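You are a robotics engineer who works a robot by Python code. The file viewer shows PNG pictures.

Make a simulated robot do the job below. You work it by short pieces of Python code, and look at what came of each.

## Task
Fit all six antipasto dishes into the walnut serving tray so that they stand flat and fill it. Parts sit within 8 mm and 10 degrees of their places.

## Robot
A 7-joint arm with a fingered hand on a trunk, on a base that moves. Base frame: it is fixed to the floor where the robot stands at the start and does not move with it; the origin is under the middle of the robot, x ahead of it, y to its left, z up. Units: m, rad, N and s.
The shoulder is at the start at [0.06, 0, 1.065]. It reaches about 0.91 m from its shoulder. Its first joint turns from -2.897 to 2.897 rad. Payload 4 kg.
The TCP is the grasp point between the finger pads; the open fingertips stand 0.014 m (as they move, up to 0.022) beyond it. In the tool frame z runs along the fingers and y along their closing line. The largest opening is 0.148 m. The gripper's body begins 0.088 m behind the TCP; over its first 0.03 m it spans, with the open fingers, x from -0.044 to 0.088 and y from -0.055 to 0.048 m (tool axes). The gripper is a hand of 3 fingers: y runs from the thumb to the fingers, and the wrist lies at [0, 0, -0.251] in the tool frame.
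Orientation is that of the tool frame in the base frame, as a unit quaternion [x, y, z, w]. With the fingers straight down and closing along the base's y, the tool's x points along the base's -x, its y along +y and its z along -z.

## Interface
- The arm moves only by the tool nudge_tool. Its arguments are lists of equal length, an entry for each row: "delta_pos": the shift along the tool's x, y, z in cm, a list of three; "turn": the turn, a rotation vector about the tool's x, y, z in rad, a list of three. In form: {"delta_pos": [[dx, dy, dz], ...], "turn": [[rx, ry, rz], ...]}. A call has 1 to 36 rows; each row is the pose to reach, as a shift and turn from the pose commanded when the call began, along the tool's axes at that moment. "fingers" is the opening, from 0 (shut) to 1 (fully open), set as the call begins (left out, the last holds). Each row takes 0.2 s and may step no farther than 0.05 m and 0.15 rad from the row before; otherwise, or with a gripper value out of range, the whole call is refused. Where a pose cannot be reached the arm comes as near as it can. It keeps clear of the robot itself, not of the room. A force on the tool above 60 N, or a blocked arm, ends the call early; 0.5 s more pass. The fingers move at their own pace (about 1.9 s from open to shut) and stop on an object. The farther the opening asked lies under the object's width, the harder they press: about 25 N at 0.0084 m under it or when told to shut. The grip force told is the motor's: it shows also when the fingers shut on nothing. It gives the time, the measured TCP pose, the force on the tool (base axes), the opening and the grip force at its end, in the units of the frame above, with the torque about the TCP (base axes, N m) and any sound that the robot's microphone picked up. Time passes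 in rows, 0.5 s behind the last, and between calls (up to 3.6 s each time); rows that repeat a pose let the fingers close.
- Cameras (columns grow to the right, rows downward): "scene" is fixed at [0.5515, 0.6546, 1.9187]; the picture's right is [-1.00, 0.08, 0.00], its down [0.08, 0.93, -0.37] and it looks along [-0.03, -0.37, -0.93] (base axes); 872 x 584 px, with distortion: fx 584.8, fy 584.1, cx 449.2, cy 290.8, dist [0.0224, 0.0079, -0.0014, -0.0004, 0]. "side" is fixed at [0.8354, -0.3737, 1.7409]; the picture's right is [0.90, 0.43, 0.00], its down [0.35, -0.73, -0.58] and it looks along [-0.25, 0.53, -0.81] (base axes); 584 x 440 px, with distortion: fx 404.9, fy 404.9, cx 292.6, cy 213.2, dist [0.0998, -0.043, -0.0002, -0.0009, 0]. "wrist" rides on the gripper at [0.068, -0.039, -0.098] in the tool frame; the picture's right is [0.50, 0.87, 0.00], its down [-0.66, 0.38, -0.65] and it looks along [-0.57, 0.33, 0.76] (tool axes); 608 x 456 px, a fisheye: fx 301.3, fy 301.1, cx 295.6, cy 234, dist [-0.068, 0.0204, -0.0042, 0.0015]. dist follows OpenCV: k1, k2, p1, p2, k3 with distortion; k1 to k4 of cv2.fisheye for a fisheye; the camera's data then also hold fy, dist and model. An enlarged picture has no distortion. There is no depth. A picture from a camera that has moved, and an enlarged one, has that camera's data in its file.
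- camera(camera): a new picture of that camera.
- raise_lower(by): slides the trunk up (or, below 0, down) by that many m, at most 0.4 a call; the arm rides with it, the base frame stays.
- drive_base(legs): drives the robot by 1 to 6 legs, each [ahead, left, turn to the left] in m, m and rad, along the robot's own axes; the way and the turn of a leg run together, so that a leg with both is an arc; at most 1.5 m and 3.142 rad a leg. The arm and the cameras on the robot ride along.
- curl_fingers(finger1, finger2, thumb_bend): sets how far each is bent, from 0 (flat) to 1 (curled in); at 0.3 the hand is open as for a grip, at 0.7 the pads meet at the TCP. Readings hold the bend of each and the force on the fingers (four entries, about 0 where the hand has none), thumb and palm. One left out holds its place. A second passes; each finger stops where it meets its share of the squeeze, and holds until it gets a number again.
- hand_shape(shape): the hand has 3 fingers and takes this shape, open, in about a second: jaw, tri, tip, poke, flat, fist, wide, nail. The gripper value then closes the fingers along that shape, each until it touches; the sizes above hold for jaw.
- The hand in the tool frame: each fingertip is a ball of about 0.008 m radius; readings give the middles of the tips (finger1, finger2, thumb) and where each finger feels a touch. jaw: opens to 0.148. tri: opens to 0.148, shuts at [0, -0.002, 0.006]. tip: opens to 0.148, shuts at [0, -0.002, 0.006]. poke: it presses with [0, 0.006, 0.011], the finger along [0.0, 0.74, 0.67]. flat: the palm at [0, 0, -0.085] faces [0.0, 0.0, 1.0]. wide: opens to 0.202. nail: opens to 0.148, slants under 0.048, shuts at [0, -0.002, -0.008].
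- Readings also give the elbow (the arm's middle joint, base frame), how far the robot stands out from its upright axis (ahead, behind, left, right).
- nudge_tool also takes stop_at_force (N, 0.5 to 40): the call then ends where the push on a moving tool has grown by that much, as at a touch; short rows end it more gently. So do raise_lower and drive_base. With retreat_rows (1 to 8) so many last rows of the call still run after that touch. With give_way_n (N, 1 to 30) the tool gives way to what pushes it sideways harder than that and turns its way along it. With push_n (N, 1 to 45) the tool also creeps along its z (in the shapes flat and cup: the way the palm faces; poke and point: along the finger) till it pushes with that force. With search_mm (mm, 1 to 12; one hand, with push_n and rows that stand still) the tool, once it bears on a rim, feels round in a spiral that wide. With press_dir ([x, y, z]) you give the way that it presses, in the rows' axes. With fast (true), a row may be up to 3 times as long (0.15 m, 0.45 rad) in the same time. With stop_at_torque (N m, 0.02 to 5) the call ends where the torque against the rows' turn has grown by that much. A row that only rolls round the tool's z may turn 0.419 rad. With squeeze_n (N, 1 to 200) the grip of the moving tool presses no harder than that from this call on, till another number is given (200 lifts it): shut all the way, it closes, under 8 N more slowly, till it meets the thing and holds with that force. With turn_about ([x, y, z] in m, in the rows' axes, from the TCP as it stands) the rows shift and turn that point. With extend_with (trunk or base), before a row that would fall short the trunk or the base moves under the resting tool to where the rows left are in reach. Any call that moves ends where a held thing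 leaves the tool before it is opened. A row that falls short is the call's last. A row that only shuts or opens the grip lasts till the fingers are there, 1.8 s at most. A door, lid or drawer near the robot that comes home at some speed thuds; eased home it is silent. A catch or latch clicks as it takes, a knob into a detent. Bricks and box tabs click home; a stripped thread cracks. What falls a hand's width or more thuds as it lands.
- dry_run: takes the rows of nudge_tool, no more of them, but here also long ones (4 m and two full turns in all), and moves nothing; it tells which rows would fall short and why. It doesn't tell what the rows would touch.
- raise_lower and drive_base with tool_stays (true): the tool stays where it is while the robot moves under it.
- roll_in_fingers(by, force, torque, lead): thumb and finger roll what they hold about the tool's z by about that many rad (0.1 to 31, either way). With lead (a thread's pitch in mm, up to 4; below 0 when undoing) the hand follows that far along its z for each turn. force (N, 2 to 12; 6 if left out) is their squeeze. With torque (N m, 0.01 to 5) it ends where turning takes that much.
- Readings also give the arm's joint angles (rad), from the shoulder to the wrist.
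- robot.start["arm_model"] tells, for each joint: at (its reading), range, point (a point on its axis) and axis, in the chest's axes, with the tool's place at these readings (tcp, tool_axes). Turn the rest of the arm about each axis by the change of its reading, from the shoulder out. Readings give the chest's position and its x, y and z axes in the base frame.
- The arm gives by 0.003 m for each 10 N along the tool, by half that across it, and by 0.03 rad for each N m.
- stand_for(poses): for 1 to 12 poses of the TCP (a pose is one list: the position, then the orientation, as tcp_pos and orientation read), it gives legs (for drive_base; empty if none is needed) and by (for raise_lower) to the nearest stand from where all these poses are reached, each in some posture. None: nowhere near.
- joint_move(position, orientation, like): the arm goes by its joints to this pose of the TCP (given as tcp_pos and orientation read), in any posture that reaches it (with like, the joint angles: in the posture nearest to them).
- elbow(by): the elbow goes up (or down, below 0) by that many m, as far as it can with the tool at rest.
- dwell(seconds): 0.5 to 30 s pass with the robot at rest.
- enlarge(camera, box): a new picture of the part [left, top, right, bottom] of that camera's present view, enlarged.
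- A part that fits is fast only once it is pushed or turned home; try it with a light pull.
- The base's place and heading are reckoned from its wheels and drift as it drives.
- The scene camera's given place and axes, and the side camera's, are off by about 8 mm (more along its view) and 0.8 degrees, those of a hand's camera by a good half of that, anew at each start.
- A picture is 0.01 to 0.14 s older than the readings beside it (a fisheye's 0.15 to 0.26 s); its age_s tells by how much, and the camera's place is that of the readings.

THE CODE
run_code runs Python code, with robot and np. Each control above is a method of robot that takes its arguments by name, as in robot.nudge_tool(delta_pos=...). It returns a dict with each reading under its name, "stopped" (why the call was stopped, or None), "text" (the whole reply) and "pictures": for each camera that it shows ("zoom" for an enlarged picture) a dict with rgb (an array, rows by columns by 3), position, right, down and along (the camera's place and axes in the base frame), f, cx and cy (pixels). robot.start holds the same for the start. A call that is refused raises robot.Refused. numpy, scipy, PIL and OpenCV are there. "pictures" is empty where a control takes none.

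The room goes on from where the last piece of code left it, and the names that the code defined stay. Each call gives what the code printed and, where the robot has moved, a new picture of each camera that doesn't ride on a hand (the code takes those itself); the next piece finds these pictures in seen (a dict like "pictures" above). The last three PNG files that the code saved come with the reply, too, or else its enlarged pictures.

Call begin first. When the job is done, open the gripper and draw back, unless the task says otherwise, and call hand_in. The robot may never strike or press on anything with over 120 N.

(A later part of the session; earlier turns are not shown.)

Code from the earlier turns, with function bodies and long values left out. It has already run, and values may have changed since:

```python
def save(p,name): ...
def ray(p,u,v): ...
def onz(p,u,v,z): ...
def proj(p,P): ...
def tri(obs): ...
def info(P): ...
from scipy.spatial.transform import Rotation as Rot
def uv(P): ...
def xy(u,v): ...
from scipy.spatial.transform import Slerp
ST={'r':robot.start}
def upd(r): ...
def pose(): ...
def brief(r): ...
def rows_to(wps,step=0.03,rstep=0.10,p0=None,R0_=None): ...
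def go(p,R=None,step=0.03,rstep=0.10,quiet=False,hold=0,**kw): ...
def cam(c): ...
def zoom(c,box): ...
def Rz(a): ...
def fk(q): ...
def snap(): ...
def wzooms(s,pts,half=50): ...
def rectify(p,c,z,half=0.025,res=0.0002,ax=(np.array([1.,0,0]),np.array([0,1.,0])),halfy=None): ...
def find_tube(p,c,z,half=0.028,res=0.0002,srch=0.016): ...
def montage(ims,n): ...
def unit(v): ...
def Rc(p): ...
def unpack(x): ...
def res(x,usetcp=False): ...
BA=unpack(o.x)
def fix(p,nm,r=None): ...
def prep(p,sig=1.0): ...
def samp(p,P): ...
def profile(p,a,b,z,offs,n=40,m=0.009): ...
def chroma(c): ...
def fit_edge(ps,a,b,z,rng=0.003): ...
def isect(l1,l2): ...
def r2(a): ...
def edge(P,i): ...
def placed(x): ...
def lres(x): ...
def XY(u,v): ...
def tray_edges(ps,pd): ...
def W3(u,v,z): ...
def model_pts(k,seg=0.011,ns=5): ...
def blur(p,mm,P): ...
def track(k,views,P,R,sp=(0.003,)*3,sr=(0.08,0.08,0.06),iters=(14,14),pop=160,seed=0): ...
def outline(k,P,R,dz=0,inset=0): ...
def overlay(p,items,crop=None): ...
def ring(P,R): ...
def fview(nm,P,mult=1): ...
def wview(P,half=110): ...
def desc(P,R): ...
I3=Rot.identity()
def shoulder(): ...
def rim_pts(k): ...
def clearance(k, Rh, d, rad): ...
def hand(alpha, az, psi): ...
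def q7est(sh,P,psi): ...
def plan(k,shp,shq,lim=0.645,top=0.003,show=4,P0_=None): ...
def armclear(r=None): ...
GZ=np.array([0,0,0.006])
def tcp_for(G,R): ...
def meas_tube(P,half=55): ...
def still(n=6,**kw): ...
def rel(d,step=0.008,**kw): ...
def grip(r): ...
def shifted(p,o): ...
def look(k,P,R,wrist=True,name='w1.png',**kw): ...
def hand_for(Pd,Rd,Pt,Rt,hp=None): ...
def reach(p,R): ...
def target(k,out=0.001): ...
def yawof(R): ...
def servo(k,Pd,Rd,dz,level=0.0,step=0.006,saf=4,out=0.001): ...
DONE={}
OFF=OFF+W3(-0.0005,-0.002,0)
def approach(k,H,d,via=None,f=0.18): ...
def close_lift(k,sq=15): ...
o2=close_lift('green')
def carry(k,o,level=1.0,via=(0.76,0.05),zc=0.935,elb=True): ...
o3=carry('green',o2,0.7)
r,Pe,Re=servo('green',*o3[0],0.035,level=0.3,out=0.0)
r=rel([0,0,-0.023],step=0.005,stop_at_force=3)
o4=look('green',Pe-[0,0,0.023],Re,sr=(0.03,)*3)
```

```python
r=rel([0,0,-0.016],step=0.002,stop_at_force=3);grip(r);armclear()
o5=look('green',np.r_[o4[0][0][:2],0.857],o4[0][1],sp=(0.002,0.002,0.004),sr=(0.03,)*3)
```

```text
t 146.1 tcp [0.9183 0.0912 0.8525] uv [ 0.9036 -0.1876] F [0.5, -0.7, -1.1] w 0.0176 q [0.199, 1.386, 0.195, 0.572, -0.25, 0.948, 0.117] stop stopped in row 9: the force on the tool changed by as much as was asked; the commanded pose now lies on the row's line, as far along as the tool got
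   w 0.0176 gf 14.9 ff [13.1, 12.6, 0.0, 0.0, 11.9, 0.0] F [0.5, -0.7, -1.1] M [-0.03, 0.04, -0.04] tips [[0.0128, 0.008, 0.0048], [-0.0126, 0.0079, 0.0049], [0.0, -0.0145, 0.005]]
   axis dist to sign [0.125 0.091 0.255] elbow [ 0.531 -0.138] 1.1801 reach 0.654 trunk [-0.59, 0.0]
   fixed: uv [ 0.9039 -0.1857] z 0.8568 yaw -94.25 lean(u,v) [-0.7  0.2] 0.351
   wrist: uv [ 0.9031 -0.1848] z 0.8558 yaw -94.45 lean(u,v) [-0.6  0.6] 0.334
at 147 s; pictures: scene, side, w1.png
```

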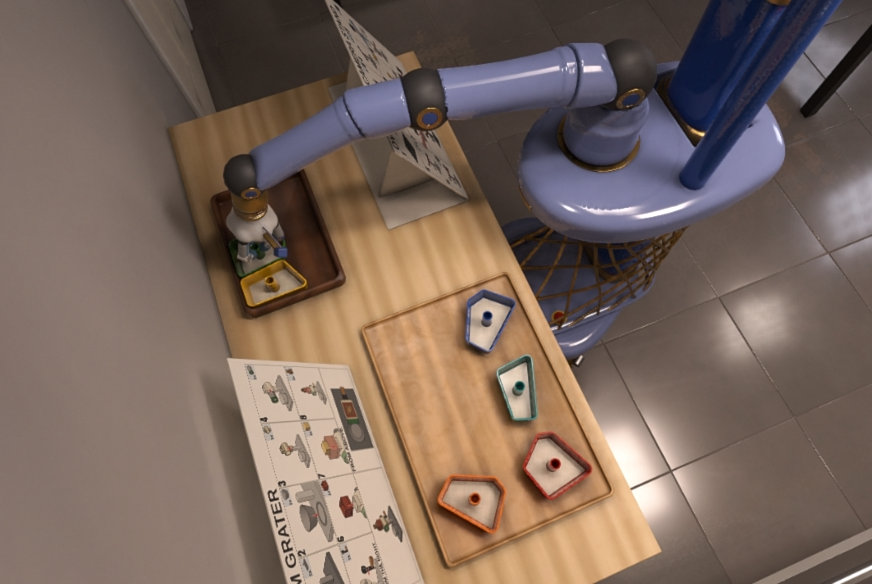

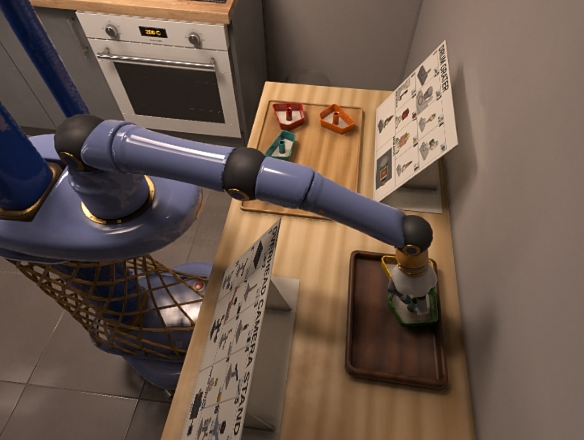

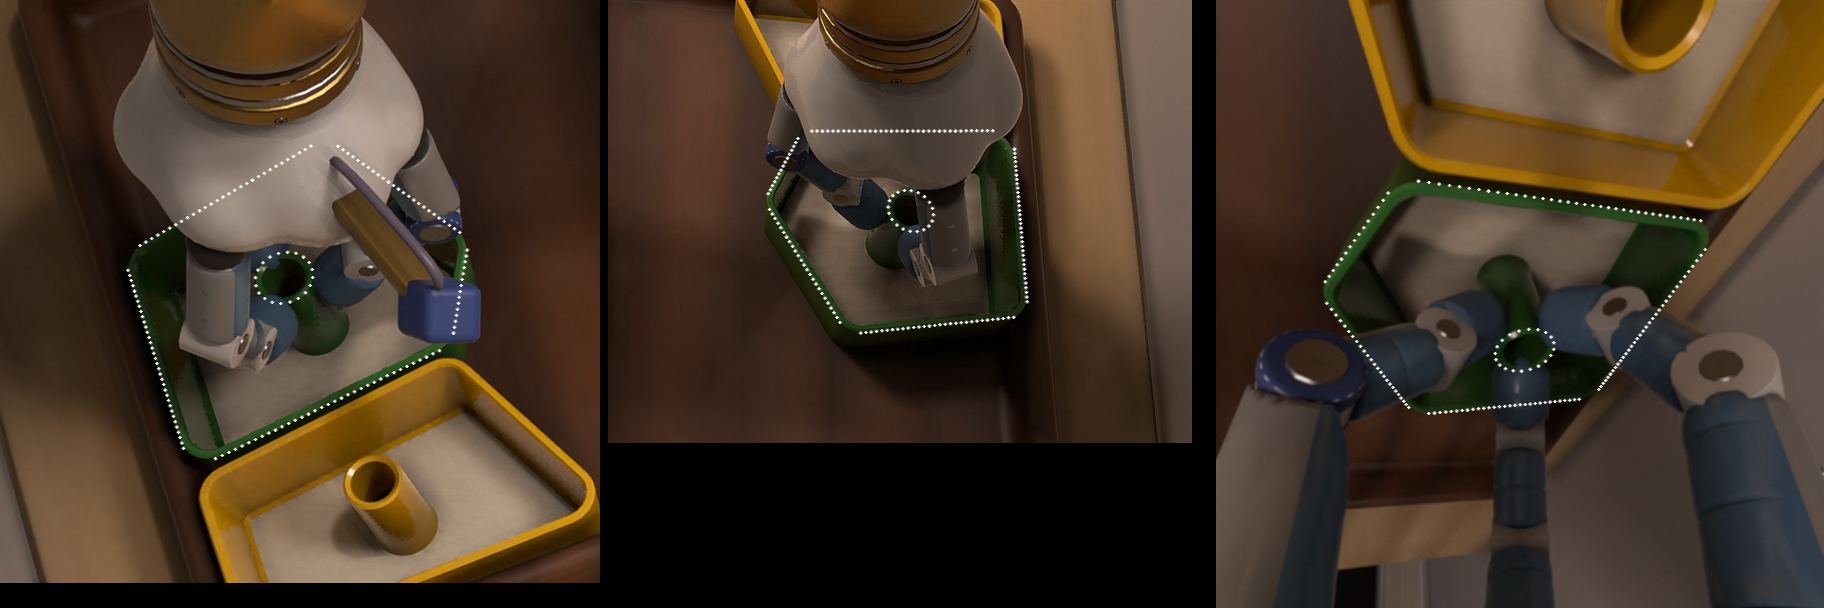

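```python
def release(k,o):
    r=still(7,fingers=0.18);grip(r)
    r=rel([0,0,0.03],step=0.006,stop_at_force=4)
    if r['stopped']: return False
    rel([0,0,0.04],step=0.02)
    go(W3(0.76,0.05,0.96),None,step=0.025);armclear();return True
def approach(k,H,d,f=0.18):
    Pp=BA['pts'][k]+OFF
    go(tcp_for(Pp+[0,0,0.09],H),H,fingers=f,rstep=0.1);armclear()
    E=[]
    go(tcp_for(Pp+[0,0,0.03],H),H,step=0.015)
    Q,s_,v=meas_tube(Pp)
    if s_<0.35: print('poor detection');save(v,'w2.png');return None
    E.append(Q)
    go(tcp_for(Q+[0,0,0.012],H),H,step=0.008)
    Q,s_,v=meas_tube(Q);E.append(Q);p,R=pose();print('   grasp centre - tube',((p+R.apply(GZ)-Q)*1000).round(1))
    r=go(tcp_for(Q-[0,0,d],H),H,step=0.006,stop_at_force=4);print('   ',r['finger forces'])
    Q2,s_,v=meas_tube(Q);p,R=pose();e=p+R.apply(GZ)-Q2;print('   grasp centre - tube',(e*1000).round(1))
    e=e+[0,0,d]
    if s_>0.33 and not r['stopped'] and np.linalg.norm(e)>0.0015:
        rel(-0.6*e)
        Q2,s_,v=meas_tube(Q);p,R=pose();e=p+R.apply(GZ)-Q2;print('   grasp centre - tube',(e*1000).round(1))
    save(wview(Q,110),'w2.png');return Q2
if release('green',o5):
    Hb=hand(0,0,-75)
    Q=approach('blue',Hb,0.007)
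    DONE['green']=look('green',*o5[0],wrist=False,sr=(0.03,)*3)[0]
```

```text
w 0.0267 gf 0.0 ff [0.1, 0.0, 0.0, 0.1, 0.0, 0.0] F [0.0, 0.3, -0.4] M [0.0, 0.01, 0.01] tips [[0.018, 0.0109, 0.0059], [-0.0197, 0.0111, 0.0067], [0.0002, -0.0207, 0.0057]]
t 150.4 tcp [0.9173 0.0899 0.8827] uv [ 0.9022 -0.1885] F [-0.5, 0.4, 0.2] w 0.0267 q [0.202, 1.323, 0.195, 0.607, -0.244, 0.976, 0.117] stop None
t 151.4 tcp [0.9177 0.091  0.9223] uv [ 0.9029 -0.1876] F [-0.1, 0.3, -0.6] w 0.0267 q [0.202, 1.262, 0.197, 0.607, -0.237, 1.035, 0.113] stop None
t 154.1 tcp [0.7128 0.2744 0.9605] uv [0.7622 0.0487] F [0.3, 0.3, -0.2] w 0.0267 q [-0.225, 0.73, 0.079, 1.536, -0.278, 0.679, 0.66] stop None
   axis dist to sign [0.345 0.262 0.247] elbow [ 0.441 -0.023] 1.382 reach 0.526 trunk [-0.59, 0.0]
t 156.4 tcp [0.4565 0.2838 0.9548] uv [0.5205 0.1343] F [0.2, -0.1, -0.9] w 0.0269 q [-0.37, 0.431, 0.251, 2.107, -0.176, 0.625, 0.787] stop None
   axis dist to sign [0.387 0.318 0.279] elbow [ 0.355 -0.008] 1.4463 reach 0.39 trunk [-0.59, 0.0]
t 157.9 tcp [0.4561 0.2812 0.8904] uv [0.5193 0.1319] F [0.3, -0.4, -0.4] w 0.0269 q [-0.415, 0.59, 0.192, 2.119, -0.234, 0.461, 0.824] stop None
   tube by wrist - guess mm [-1.8  1.4  0. ] r 0.0074 score 0.53
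t 159.4 tcp [0.4567 0.2827 0.872 ] uv [0.5203 0.1332] F [0.1, -0.4, -0.3] w 0.0269 q [-0.44, 0.634, 0.164, 2.119, -0.248, 0.401, 0.848] stop None
   tube by wrist - guess mm [-0.4  0.8  0. ] r 0.0074 score 0.55
   grasp centre - tube [ 0.9 -1.  10.8]
t 161.0 tcp [0.4578 0.2825 0.8538] uv [0.5213 0.1327] F [0.0, 0.5, 0.4] w 0.0269 q [-0.468, 0.684, 0.141, 2.101, -0.258, 0.374, 0.862] stop None
    [0.1, 0.1, 0.0, 0.0, 0.0, 0.0]
   tube by wrist - guess mm [ 1.2 -1.1  0. ] r 0.0074 score 0.52
   grasp centre - tube [ 0.7 -0.1 -7.2]
   fixed: uv [ 0.904  -0.1856] z 0.8566 yaw -94.37 lean(u,v) [-0.  -0.1] 0.502
at 162 s; pictures: scene, side, w2.png, w1.png
```

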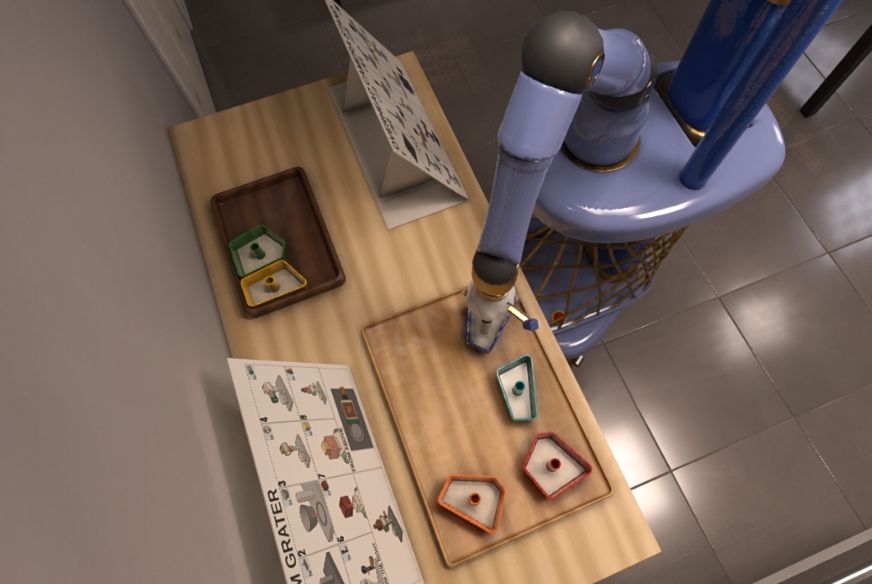

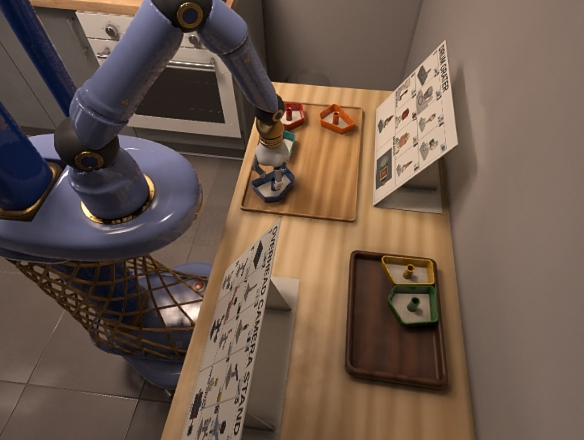

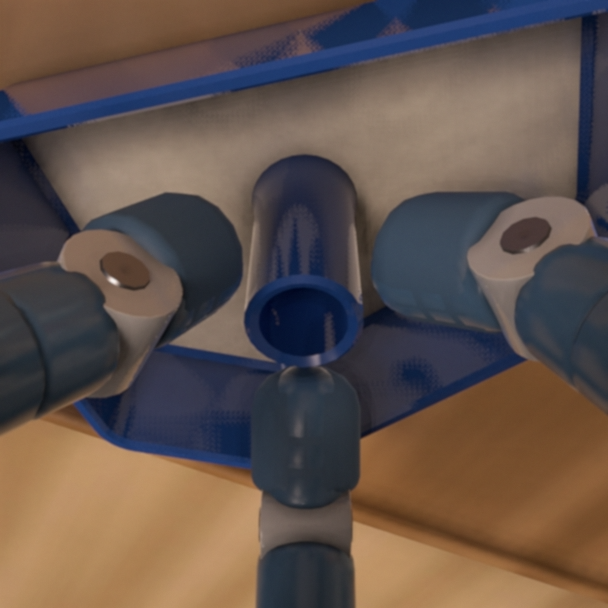

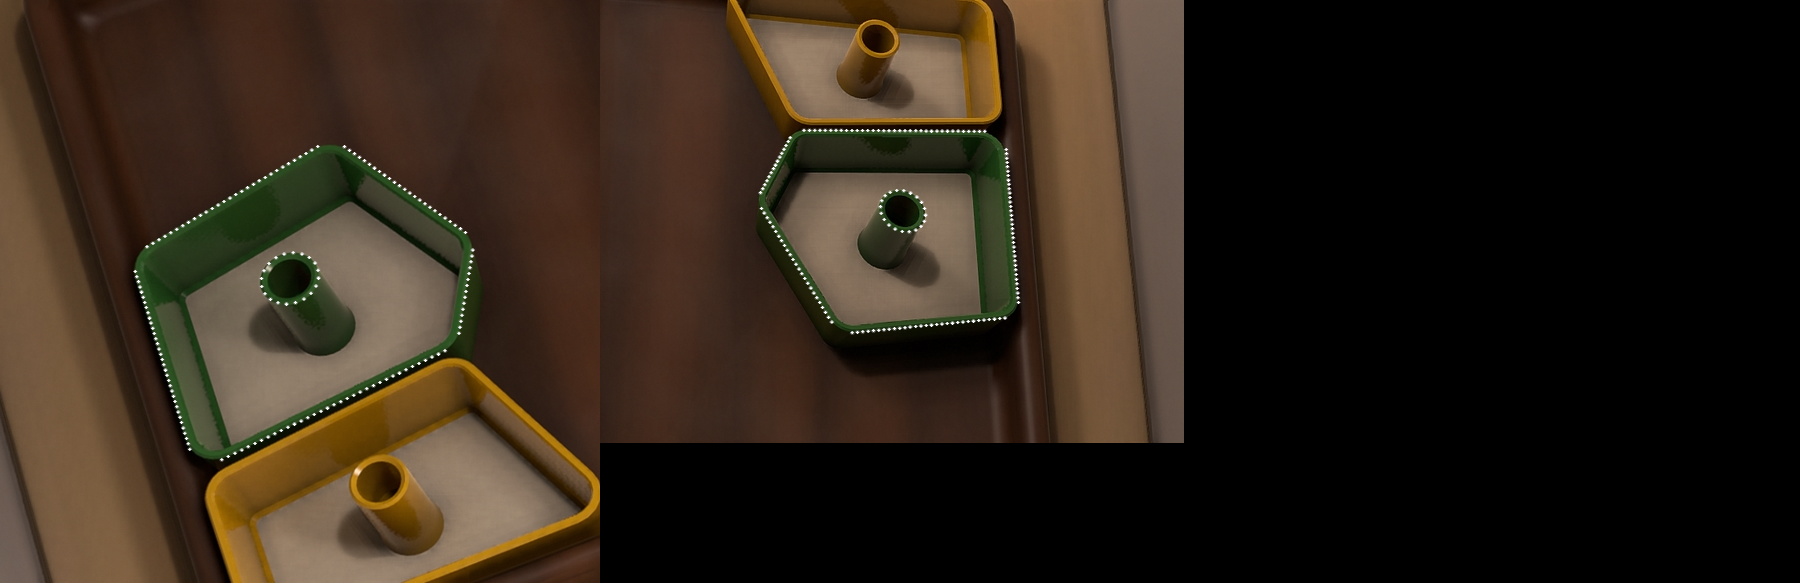

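```python
o2=close_lift('blue')
if ST['r']['grip_width']>0.012 and abs(o2[0][0][2]-0.876)<0.004:
    o3=carry('blue',o2,1.0,via=(0.76,0.06))
```

```text
w 0.0162 gf 10.8 ff [9.6, 9.1, 0.0, 0.0, 9.4, 0.0] F [1.0, 0.4, 0.7] M [0.01, 0.01, -0.05] tips [[0.0132, 0.0074, 0.0061], [-0.0137, 0.0079, 0.0047], [-0.0003, -0.0155, 0.0046]]
t 165.5 tcp [0.4569 0.2819 0.8735] uv [0.5203 0.1324] F [0.3, 0.6, -0.6] w 0.0158 q [-0.45, 0.63, 0.159, 2.114, -0.244, 0.417, 0.848] stop None
   w 0.0158 gf 14.6 ff [13.5, 12.7, 0.0, 0.1, 12.4, 0.0] F [0.3, 0.6, -0.6] M [-0.03, 0.0, 0.03] tips [[0.0124, 0.0073, 0.0048], [-0.0137, 0.0079, 0.0047], [-0.0004, -0.014, 0.0059]]
   fixed: uv [0.5203 0.1336] z 0.8758 yaw 0.81 lean(u,v) [0.2 0.9] 0.375
   wrist: uv [0.5202 0.1348] z 0.8749 yaw 0.49 lean(u,v) [0.2 0.6] 0.421
final reach 0.611
t 167.3 tcp [0.4554 0.2833 0.9339] uv [0.5193 0.1342] F [-0.3, 0.0, -1.5] w 0.0158 q [-0.391, 0.475, 0.222, 2.122, -0.178, 0.557, 0.794] stop None
t 170.4 tcp [0.7093 0.2804 0.9326] uv [0.7607 0.0555] F [-0.7, -0.4, -1.3] w 0.0163 q [-0.031, 0.934, 0.351, 1.258, -0.316, 0.993, -0.052] stop None
   axis dist to sign [0.286 0.235 0.262] elbow [ 0.487 -0.061] 1.328 reach 0.577 trunk [-0.59, 0.0]
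   axis dist to sign [0.298 0.244 0.262] elbow [ 0.481 -0.032] 1.3325 reach 0.577 trunk [-0.59, 0.0]
t 173.7 tcp [0.8061 0.1161 0.9348] uv [ 0.8039 -0.1303] F [-0.2, 0.7, -0.7] w 0.016 q [0.185, 1.025, 0.209, 1.028, -0.194, 1.114, -0.815] stop None
   axis dist to sign [0.246 0.185 0.216] elbow [ 0.502 -0.13 ] 1.2999 reach 0.611 trunk [-0.59, 0.0]
t 174.6 tcp [0.8073 0.1134 0.8995] uv [ 0.8043 -0.1332] F [0.3, 0.3, -1.7] w 0.016 q [0.192, 1.077, 0.206, 1.04, -0.195, 1.049, -0.82] stop None
   axis dist to sign [0.227 0.161 0.217] elbow [ 0.508 -0.133] 1.2816 reach 0.61 trunk [-0.59, 0.0]
   w 0.016 gf 15.2 ff [15.1, 13.1, 0.1, 0.0, 11.9, 0.0] F [0.3, 0.3, -1.7] M [-0.01, -0.01, -0.03] tips [[0.0116, 0.0083, 0.0052], [-0.0129, 0.0092, 0.0051], [-0.0004, -0.014, 0.0059]]
   fixed: uv [ 0.8038 -0.13  ] z 0.9012 yaw 51.40 lean(u,v) [ 1.1 -0.4] 0.402
   wrist: uv [ 0.8044 -0.1297] z 0.9011 yaw 51.39 lean(u,v) [0.9 0.1] 0.377
   goal : uv [ 0.8044 -0.1308] z 0.8566 yaw 50.66 lean(u,v) [0. 0.]
at 175 s; pictures: scene, side, w1.png
```

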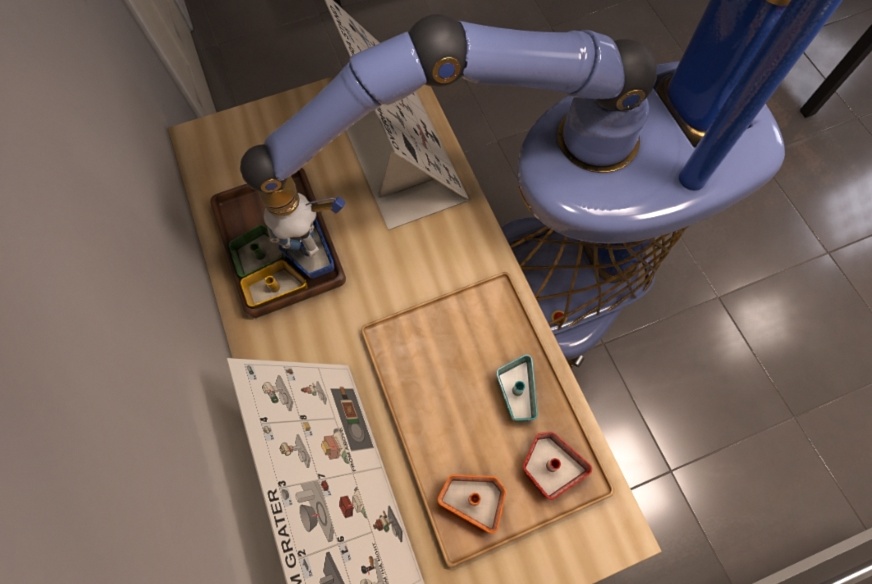

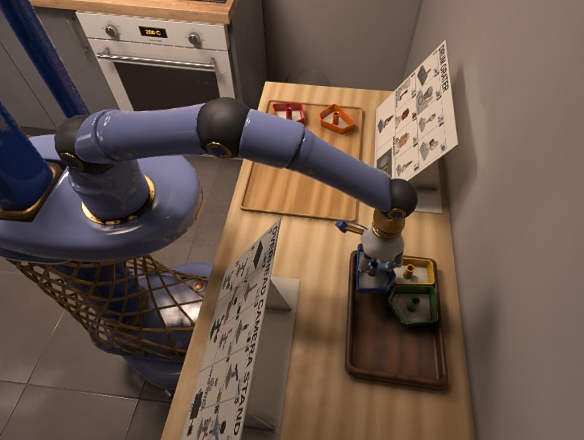

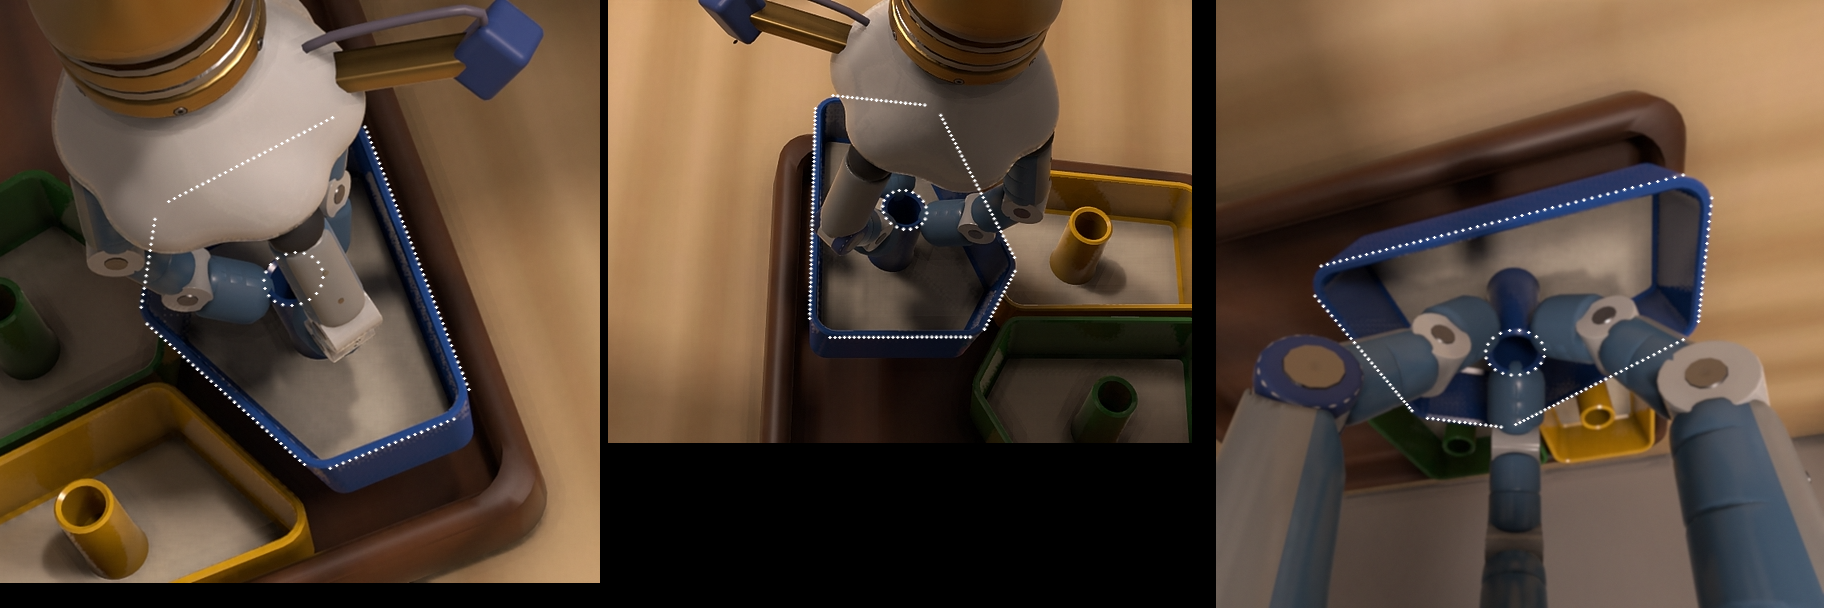

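```python
def lower(k,o3,level=0.8,out=0.001):
    r,Pe,Re=servo(k,*o3[0],0.035,level=level,out=out)
    if r['stopped']: return look(k,Pe,Re,sp=(0.003,0.003,0.005))
    r=rel([0,0,-0.023],step=0.005,stop_at_force=3);grip(r);armclear()
    if r['stopped']: return look(k,Pe-[0,0,0.015],Re,sp=(0.003,0.003,0.008))
    o4=look(k,Pe-[0,0,0.023],Re,sr=(0.03,)*3,name='w2.png')
    Pt,dy=target(k,out);e=o4[0][0]-Pt
    if np.linalg.norm(e[:2])>0.003 or abs(yawof(o4[0][1])-dy)>2: print('off; stop here');return o4
    if np.linalg.norm(e[:2])>0.0007 or abs(yawof(o4[0][1])-dy)>0.5: r,Pe,Re=servo(k,*o4[0],0.009,level=0,out=out)
    r=rel([0,0,-0.016],step=0.002,stop_at_force=3);grip(r);armclear()
    o=look(k,Pt,o4[0][1],sp=(0.002,0.002,0.004),sr=(0.03,)*3);print('   goal :',desc(Pt,Rz(dy)));return o
o5=lower('blue',o3)
```

```text
reach 0.606
t 176.0 tcp [0.8074 0.1125 0.8891] uv [ 0.8041 -0.1341] F [-0.7, -0.4, -1.6] w 0.0155 q [0.19, 1.082, 0.199, 1.061, -0.199, 1.004, -0.808] stop None
   axis dist to sign [0.226 0.155 0.213] elbow [ 0.508 -0.132] 1.2805 reach 0.605 trunk [-0.59, 0.0]
t 177.5 tcp [0.8092 0.1139 0.8662] uv [ 0.8062 -0.1333] F [0.2, 0.2, -1.0] w 0.0156 q [0.187, 1.126, 0.194, 1.051, -0.202, 0.972, -0.806] stop None
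   w 0.0156 gf 14.8 ff [14.5, 13.5, 0.0, 0.0, 12.2, 0.0] F [0.2, 0.2, -1.0] M [0.02, -0.01, 0.02] tips [[0.0123, 0.0087, 0.0049], [-0.0129, 0.0092, 0.0051], [-0.0004, -0.014, 0.0059]]
   axis dist to sign [0.211 0.142 0.215] elbow [ 0.517 -0.133] 1.2681 reach 0.608 trunk [-0.59, 0.0]
   fixed: uv [ 0.8058 -0.1318] z 0.8682 yaw 49.77 lean(u,v) [0.8 0. ] 0.408
   wrist: uv [ 0.8063 -0.13  ] z 0.8679 yaw 49.73 lean(u,v) [0.4 0.1] 0.372
   reach 0.607
t 178.7 tcp [0.8062 0.1134 0.8639] uv [ 0.8032 -0.1329] F [-0.1, 0.9, -0.1] w 0.016 q [0.188, 1.126, 0.195, 1.061, -0.208, 0.962, -0.82] stop None
   axis dist to sign [0.212 0.139 0.212] elbow [ 0.513 -0.132] 1.2678 reach 0.606 trunk [-0.59, 0.0]
t 180.6 tcp [0.8079 0.1121 0.8542] uv [ 0.8045 -0.1346] F [0.0, 0.6, -0.3] w 0.016 q [0.188, 1.143, 0.194, 1.052, -0.208, 0.951, -0.822] stop stopped in row 7: the force on the tool changed by as much as was asked; the commanded pose now lies on the row's line, as far along as the tool got
   w 0.016 gf 14.9 ff [15.4, 13.8, 0.1, 0.0, 12.3, 0.1] F [0.0, 0.6, -0.3] M [0.03, 0.01, -0.02] tips [[0.0123, 0.0087, 0.0049], [-0.0129, 0.0092, 0.0051], [-0.0004, -0.014, 0.0059]]
   axis dist to sign [0.203 0.133 0.213] elbow [ 0.517 -0.131] 1.2596 reach 0.608 trunk [-0.589, 0.001]
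   fixed: uv [ 0.8037 -0.1314] z 0.8565 yaw 51.11 lean(u,v) [-0.1 -0.6] 0.409
   wrist: uv [ 0.8033 -0.1301] z 0.8569 yaw 51.11 lean(u,v) [-2.4 -0.1] 0.386
   goal : uv [ 0.8044 -0.1308] z 0.8566 yaw 50.66 lean(u,v) [0. 0.]
at 181 s; pictures: scene, side, w2.png, w1.png
```

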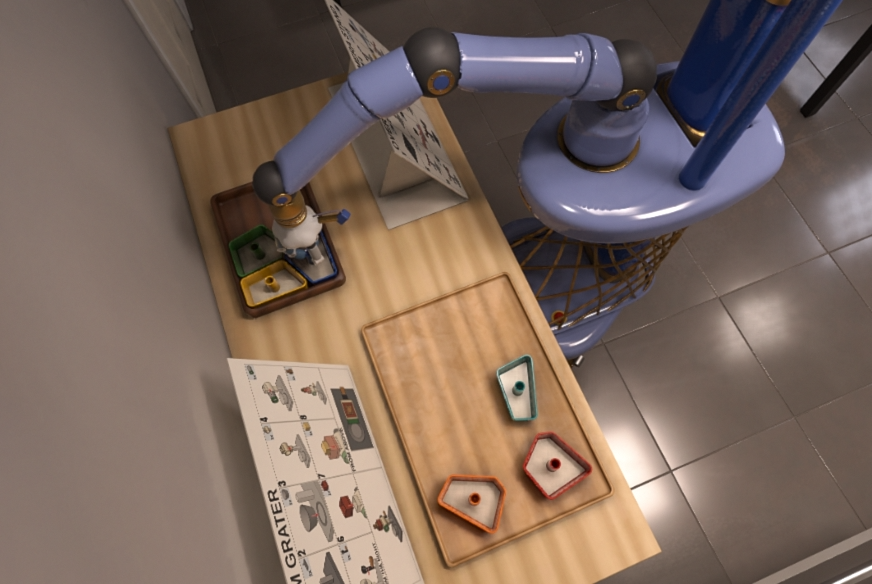

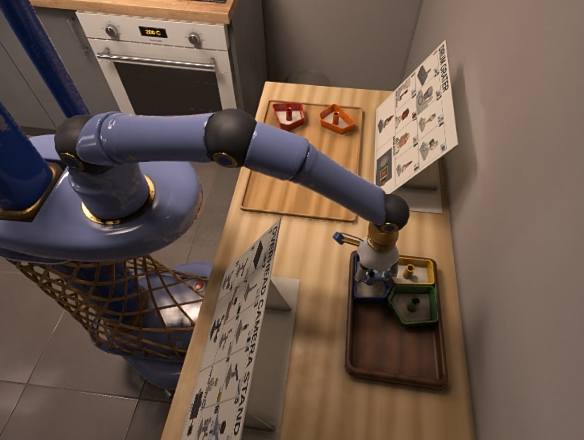

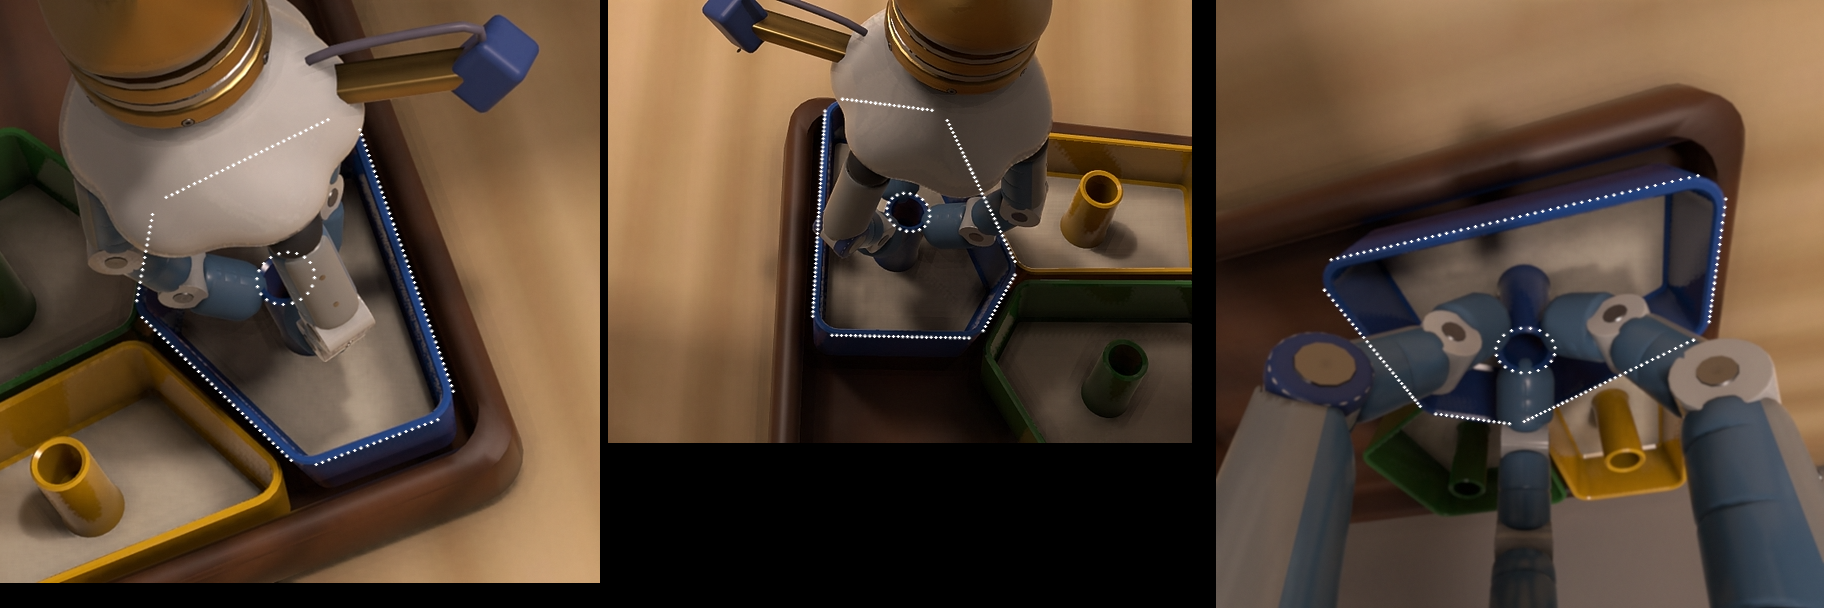

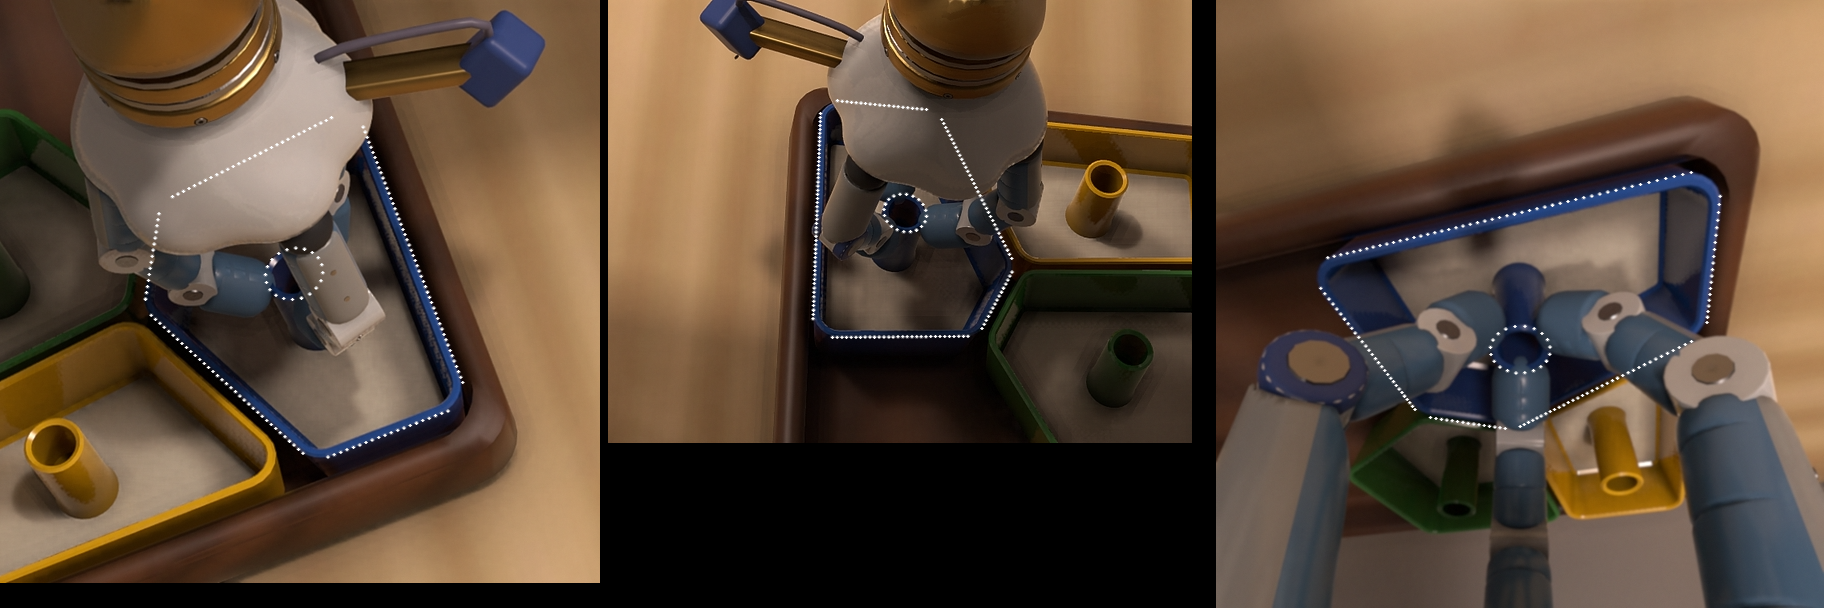

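```python
if release('blue',o5):
    Hr=hand(0,0,-90)
    Q=approach('red',Hr,0.007)
    DONE['blue']=look('blue',*o5[0],wrist=False,sr=(0.03,)*3)[0]
```

```text
w 0.0276 gf 0.1 ff [0.0, 0.0, 0.0, 0.1, 0.0, 0.0] F [0.1, -0.3, 1.2] M [0.0, 0.0, 0.0] tips [[0.0178, 0.01, 0.0064], [-0.018, 0.0101, 0.0061], [0.0009, -0.0213, 0.0043]]
t 185.1 tcp [0.8066 0.1109 0.8835] uv [ 0.8029 -0.1354] F [-0.2, 0.2, 0.6] w 0.0276 q [0.19, 1.087, 0.199, 1.07, -0.202, 0.99, -0.822] stop None
t 186.2 tcp [0.8077 0.1137 0.923 ] uv [ 0.8047 -0.133 ] F [-0.1, 0.8, -0.5] w 0.0276 q [0.192, 1.025, 0.208, 1.065, -0.194, 1.058, -0.824] stop None
t 188.2 tcp [0.7105 0.2765 0.9604] uv [0.7607 0.0514] F [-0.4, 0.3, -1.1] w 0.0275 q [-0.106, 0.864, 0.211, 1.26, -0.187, 1.023, -0.494] stop None
   axis dist to sign [0.306 0.257 0.259] elbow [ 0.476 -0.045] 1.3469 reach 0.577 trunk [-0.589, 0.001]
t 191.9 tcp [0.3681 0.5682 0.9495] uv [0.5212 0.4321] F [0.4, 0.2, -0.5] w 0.0275 q [-1.025, 0.981, -0.035, 1.044, 0.031, 1.117, 1.302] stop None
   axis dist to sign [0.385 0.464 0.577] elbow [0.355 0.175] 1.3119 reach 0.608 trunk [-0.589, 0.001]
t 193.1 tcp [0.3661 0.5705 0.8927] uv [0.52   0.4349] F [-0.2, 0.4, -1.1] w 0.0275 q [-1.028, 1.077, -0.033, 1.045, 0.035, 1.019, 1.304] stop None
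   tube by wrist - guess mm [-0.2  0.9  0. ] r 0.0074 score 0.57
t 194.6 tcp [0.3682 0.5745 0.8727] uv [0.5232 0.4381] F [-0.2, 0.0, 0.3] w 0.0275 q [-1.03, 1.124, -0.035, 1.018, 0.028, 1.0, 1.3] stop None
   tube by wrist - guess mm [-0.3  0.9  0. ] r 0.0075 score 0.6
   grasp centre - tube [ 0.9  1.6 11.6]
t 196.3 tcp [0.3686 0.5739 0.8532] uv [0.5234 0.4374] F [-0.4, -0.5, 0.4] w 0.0275 q [-1.025, 1.155, -0.03, 1.012, 0.033, 0.976, 1.293] stop None
    [0.0, 0.0, 0.0, 0.0, 0.0, 0.0]
   tube by wrist - guess mm [0.3 1.4 0. ] r 0.0074 score 0.58
   grasp centre - tube [ 1.1 -0.4 -7.8]
   fixed: uv [ 0.8036 -0.1315] z 0.8566 yaw 51.24 lean(u,v) [-0.4 -0.1] 0.565
at 197 s; pictures: scene, side, w2.png, w1.png
```

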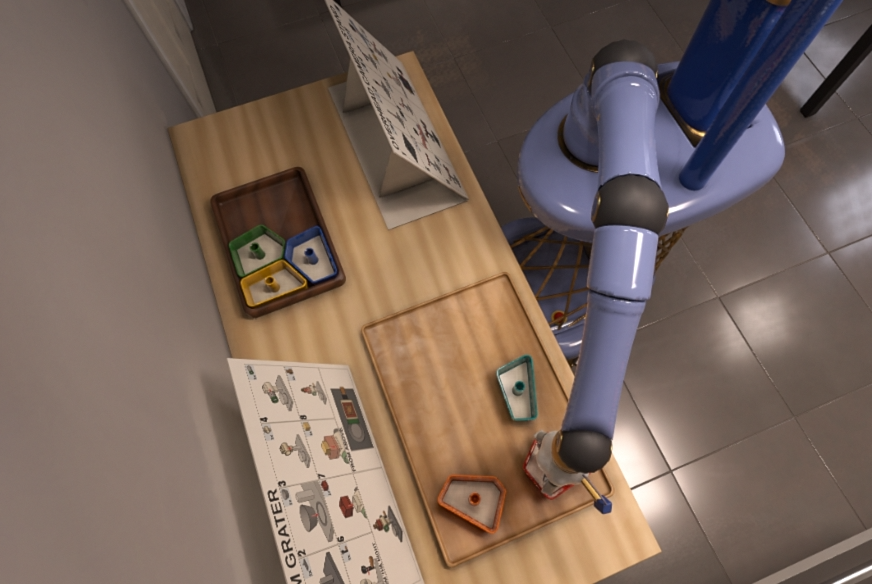

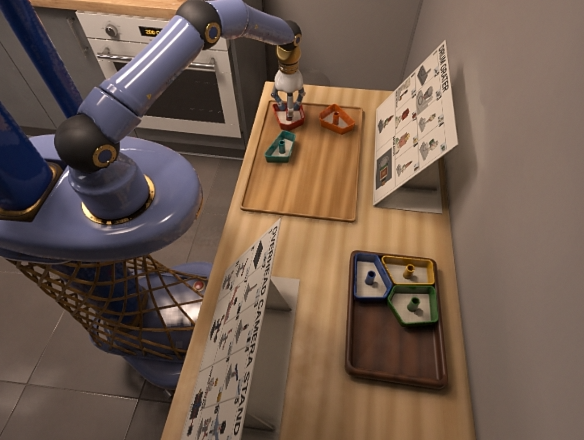

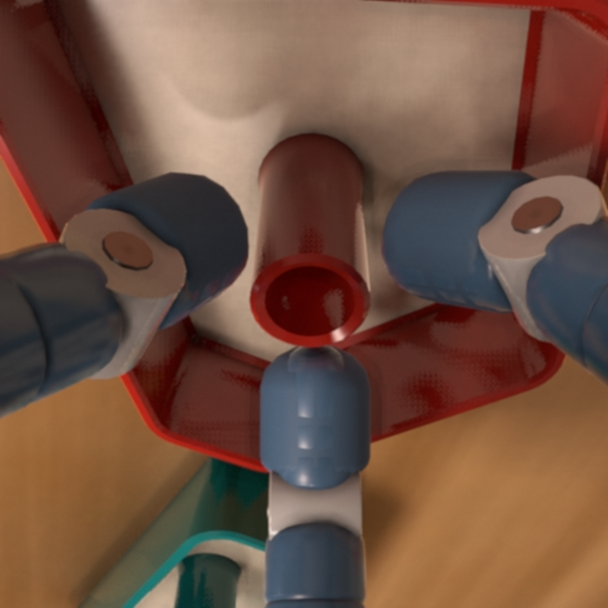

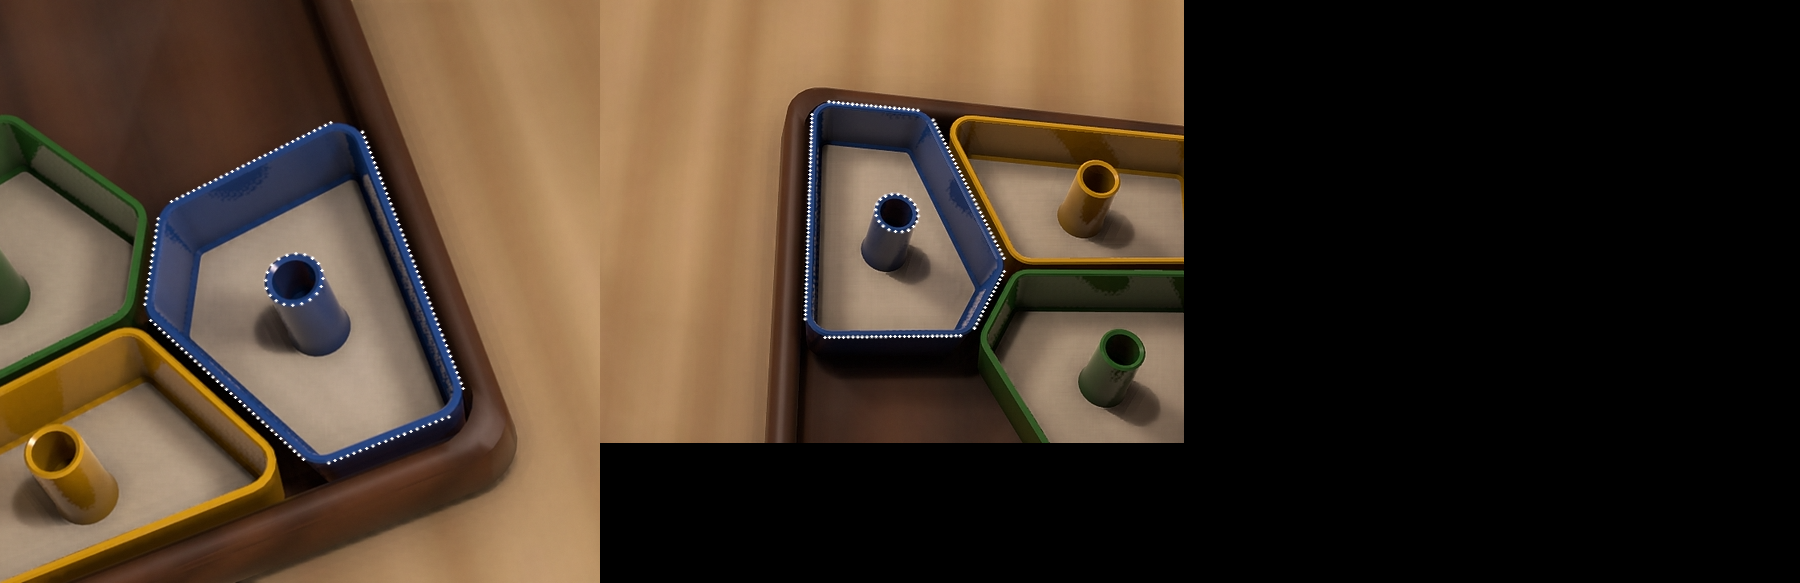

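```python
o2=close_lift('red')
if ST['r']['grip_width']>0.012 and abs(o2[0][0][2]-0.876)<0.004:
    o3=carry('red',o2,1.0,via=(0.76,0.04))
```

```text
w 0.0178 gf 15.1 ff [12.8, 12.4, 0.0, 0.1, 12.7, 0.0] F [-0.5, 0.4, 0.4] M [0.0, 0.01, 0.0] tips [[0.0119, 0.008, 0.0054], [-0.0135, 0.0072, 0.0051], [-0.0002, -0.0159, 0.0057]]
t 201.0 tcp [0.3678 0.5726 0.8735] uv [0.5222 0.4364] F [-0.4, -0.1, -1.0] w 0.0173 q [-1.025, 1.115, -0.031, 1.026, 0.033, 1.002, 1.293] stop None
   w 0.0173 gf 14.3 ff [13.0, 12.4, 0.0, 0.1, 13.0, 0.1] F [-0.4, -0.1, -1.0] M [0.0, 0.03, -0.01] tips [[0.0119, 0.008, 0.0054], [-0.0135, 0.0072, 0.0051], [-0.0002, -0.0159, 0.0057]]
   fixed: uv [0.5205 0.4372] z 0.8766 yaw -2.80 lean(u,v) [0.  0.4] 0.336
   wrist: uv [0.52   0.4389] z 0.8751 yaw -2.48 lean(u,v) [-0.5  0.4] 0.417
final reach 0.6391
t 202.7 tcp [0.3675 0.5718 0.9319] uv [0.5217 0.4357] F [0.1, -0.1, -0.6] w 0.0173 q [-1.016, 1.014, -0.019, 1.038, 0.028, 1.087, 1.246] stop None
t 207.9 tcp [0.7147 0.2643 0.9313] uv [0.761  0.0385] F [-0.1, -0.5, -1.4] w 0.0175 q [-0.112, 0.916, 0.162, 1.251, -0.143, 0.997, -0.298] stop None
   axis dist to sign [0.291 0.236 0.252] elbow [ 0.487 -0.045] 1.3308 reach 0.579 trunk [-0.589, 0.001]
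   axis dist to sign [0.294 0.236 0.252] elbow [ 0.482 -0.041] 1.3301 reach 0.579 trunk [-0.589, 0.001]
t 211.8 tcp [0.8476 0.015  0.933 ] uv [ 0.8133 -0.2392] F [0.3, 0.5, -1.1] w 0.0177 q [0.344, 1.154, 0.262, 0.78, -0.262, 1.241, -1.309] stop None
   axis dist to sign [0.205 0.162 0.226] elbow [ 0.503 -0.181] 1.2563 reach 0.639 trunk [-0.589, 0.001]
t 212.8 tcp [0.8477 0.0161 0.8987] uv [ 0.8137 -0.2381] F [0.8, 0.0, -1.7] w 0.0178 q [0.349, 1.19, 0.258, 0.815, -0.264, 1.161, -1.304] stop None
   axis dist to sign [0.193 0.144 0.224] elbow [ 0.509 -0.184] 1.2459 reach 0.635 trunk [-0.589, 0.001]
   w 0.0178 gf 14.5 ff [12.6, 12.8, 0.1, 0.1, 13.8, 0.1] F [0.8, 0.0, -1.7] M [-0.02, -0.05, -0.04] tips [[0.0126, 0.0071, 0.0043], [-0.0124, 0.0066, 0.0049], [-0.0008, -0.014, 0.0054]]
   fixed: uv [ 0.8125 -0.2358] z 0.9014 yaw 78.94 lean(u,v) [0.8 0.3] 0.404
   wrist: uv [ 0.8123 -0.2356] z 0.9008 yaw 79.08 lean(u,v) [-1.   0.5] 0.387
   goal : uv [ 0.8137 -0.2365] z 0.8566 yaw 80.69 lean(u,v) [0. 0.]
at 213 s; pictures: scene, side, w1.png
```

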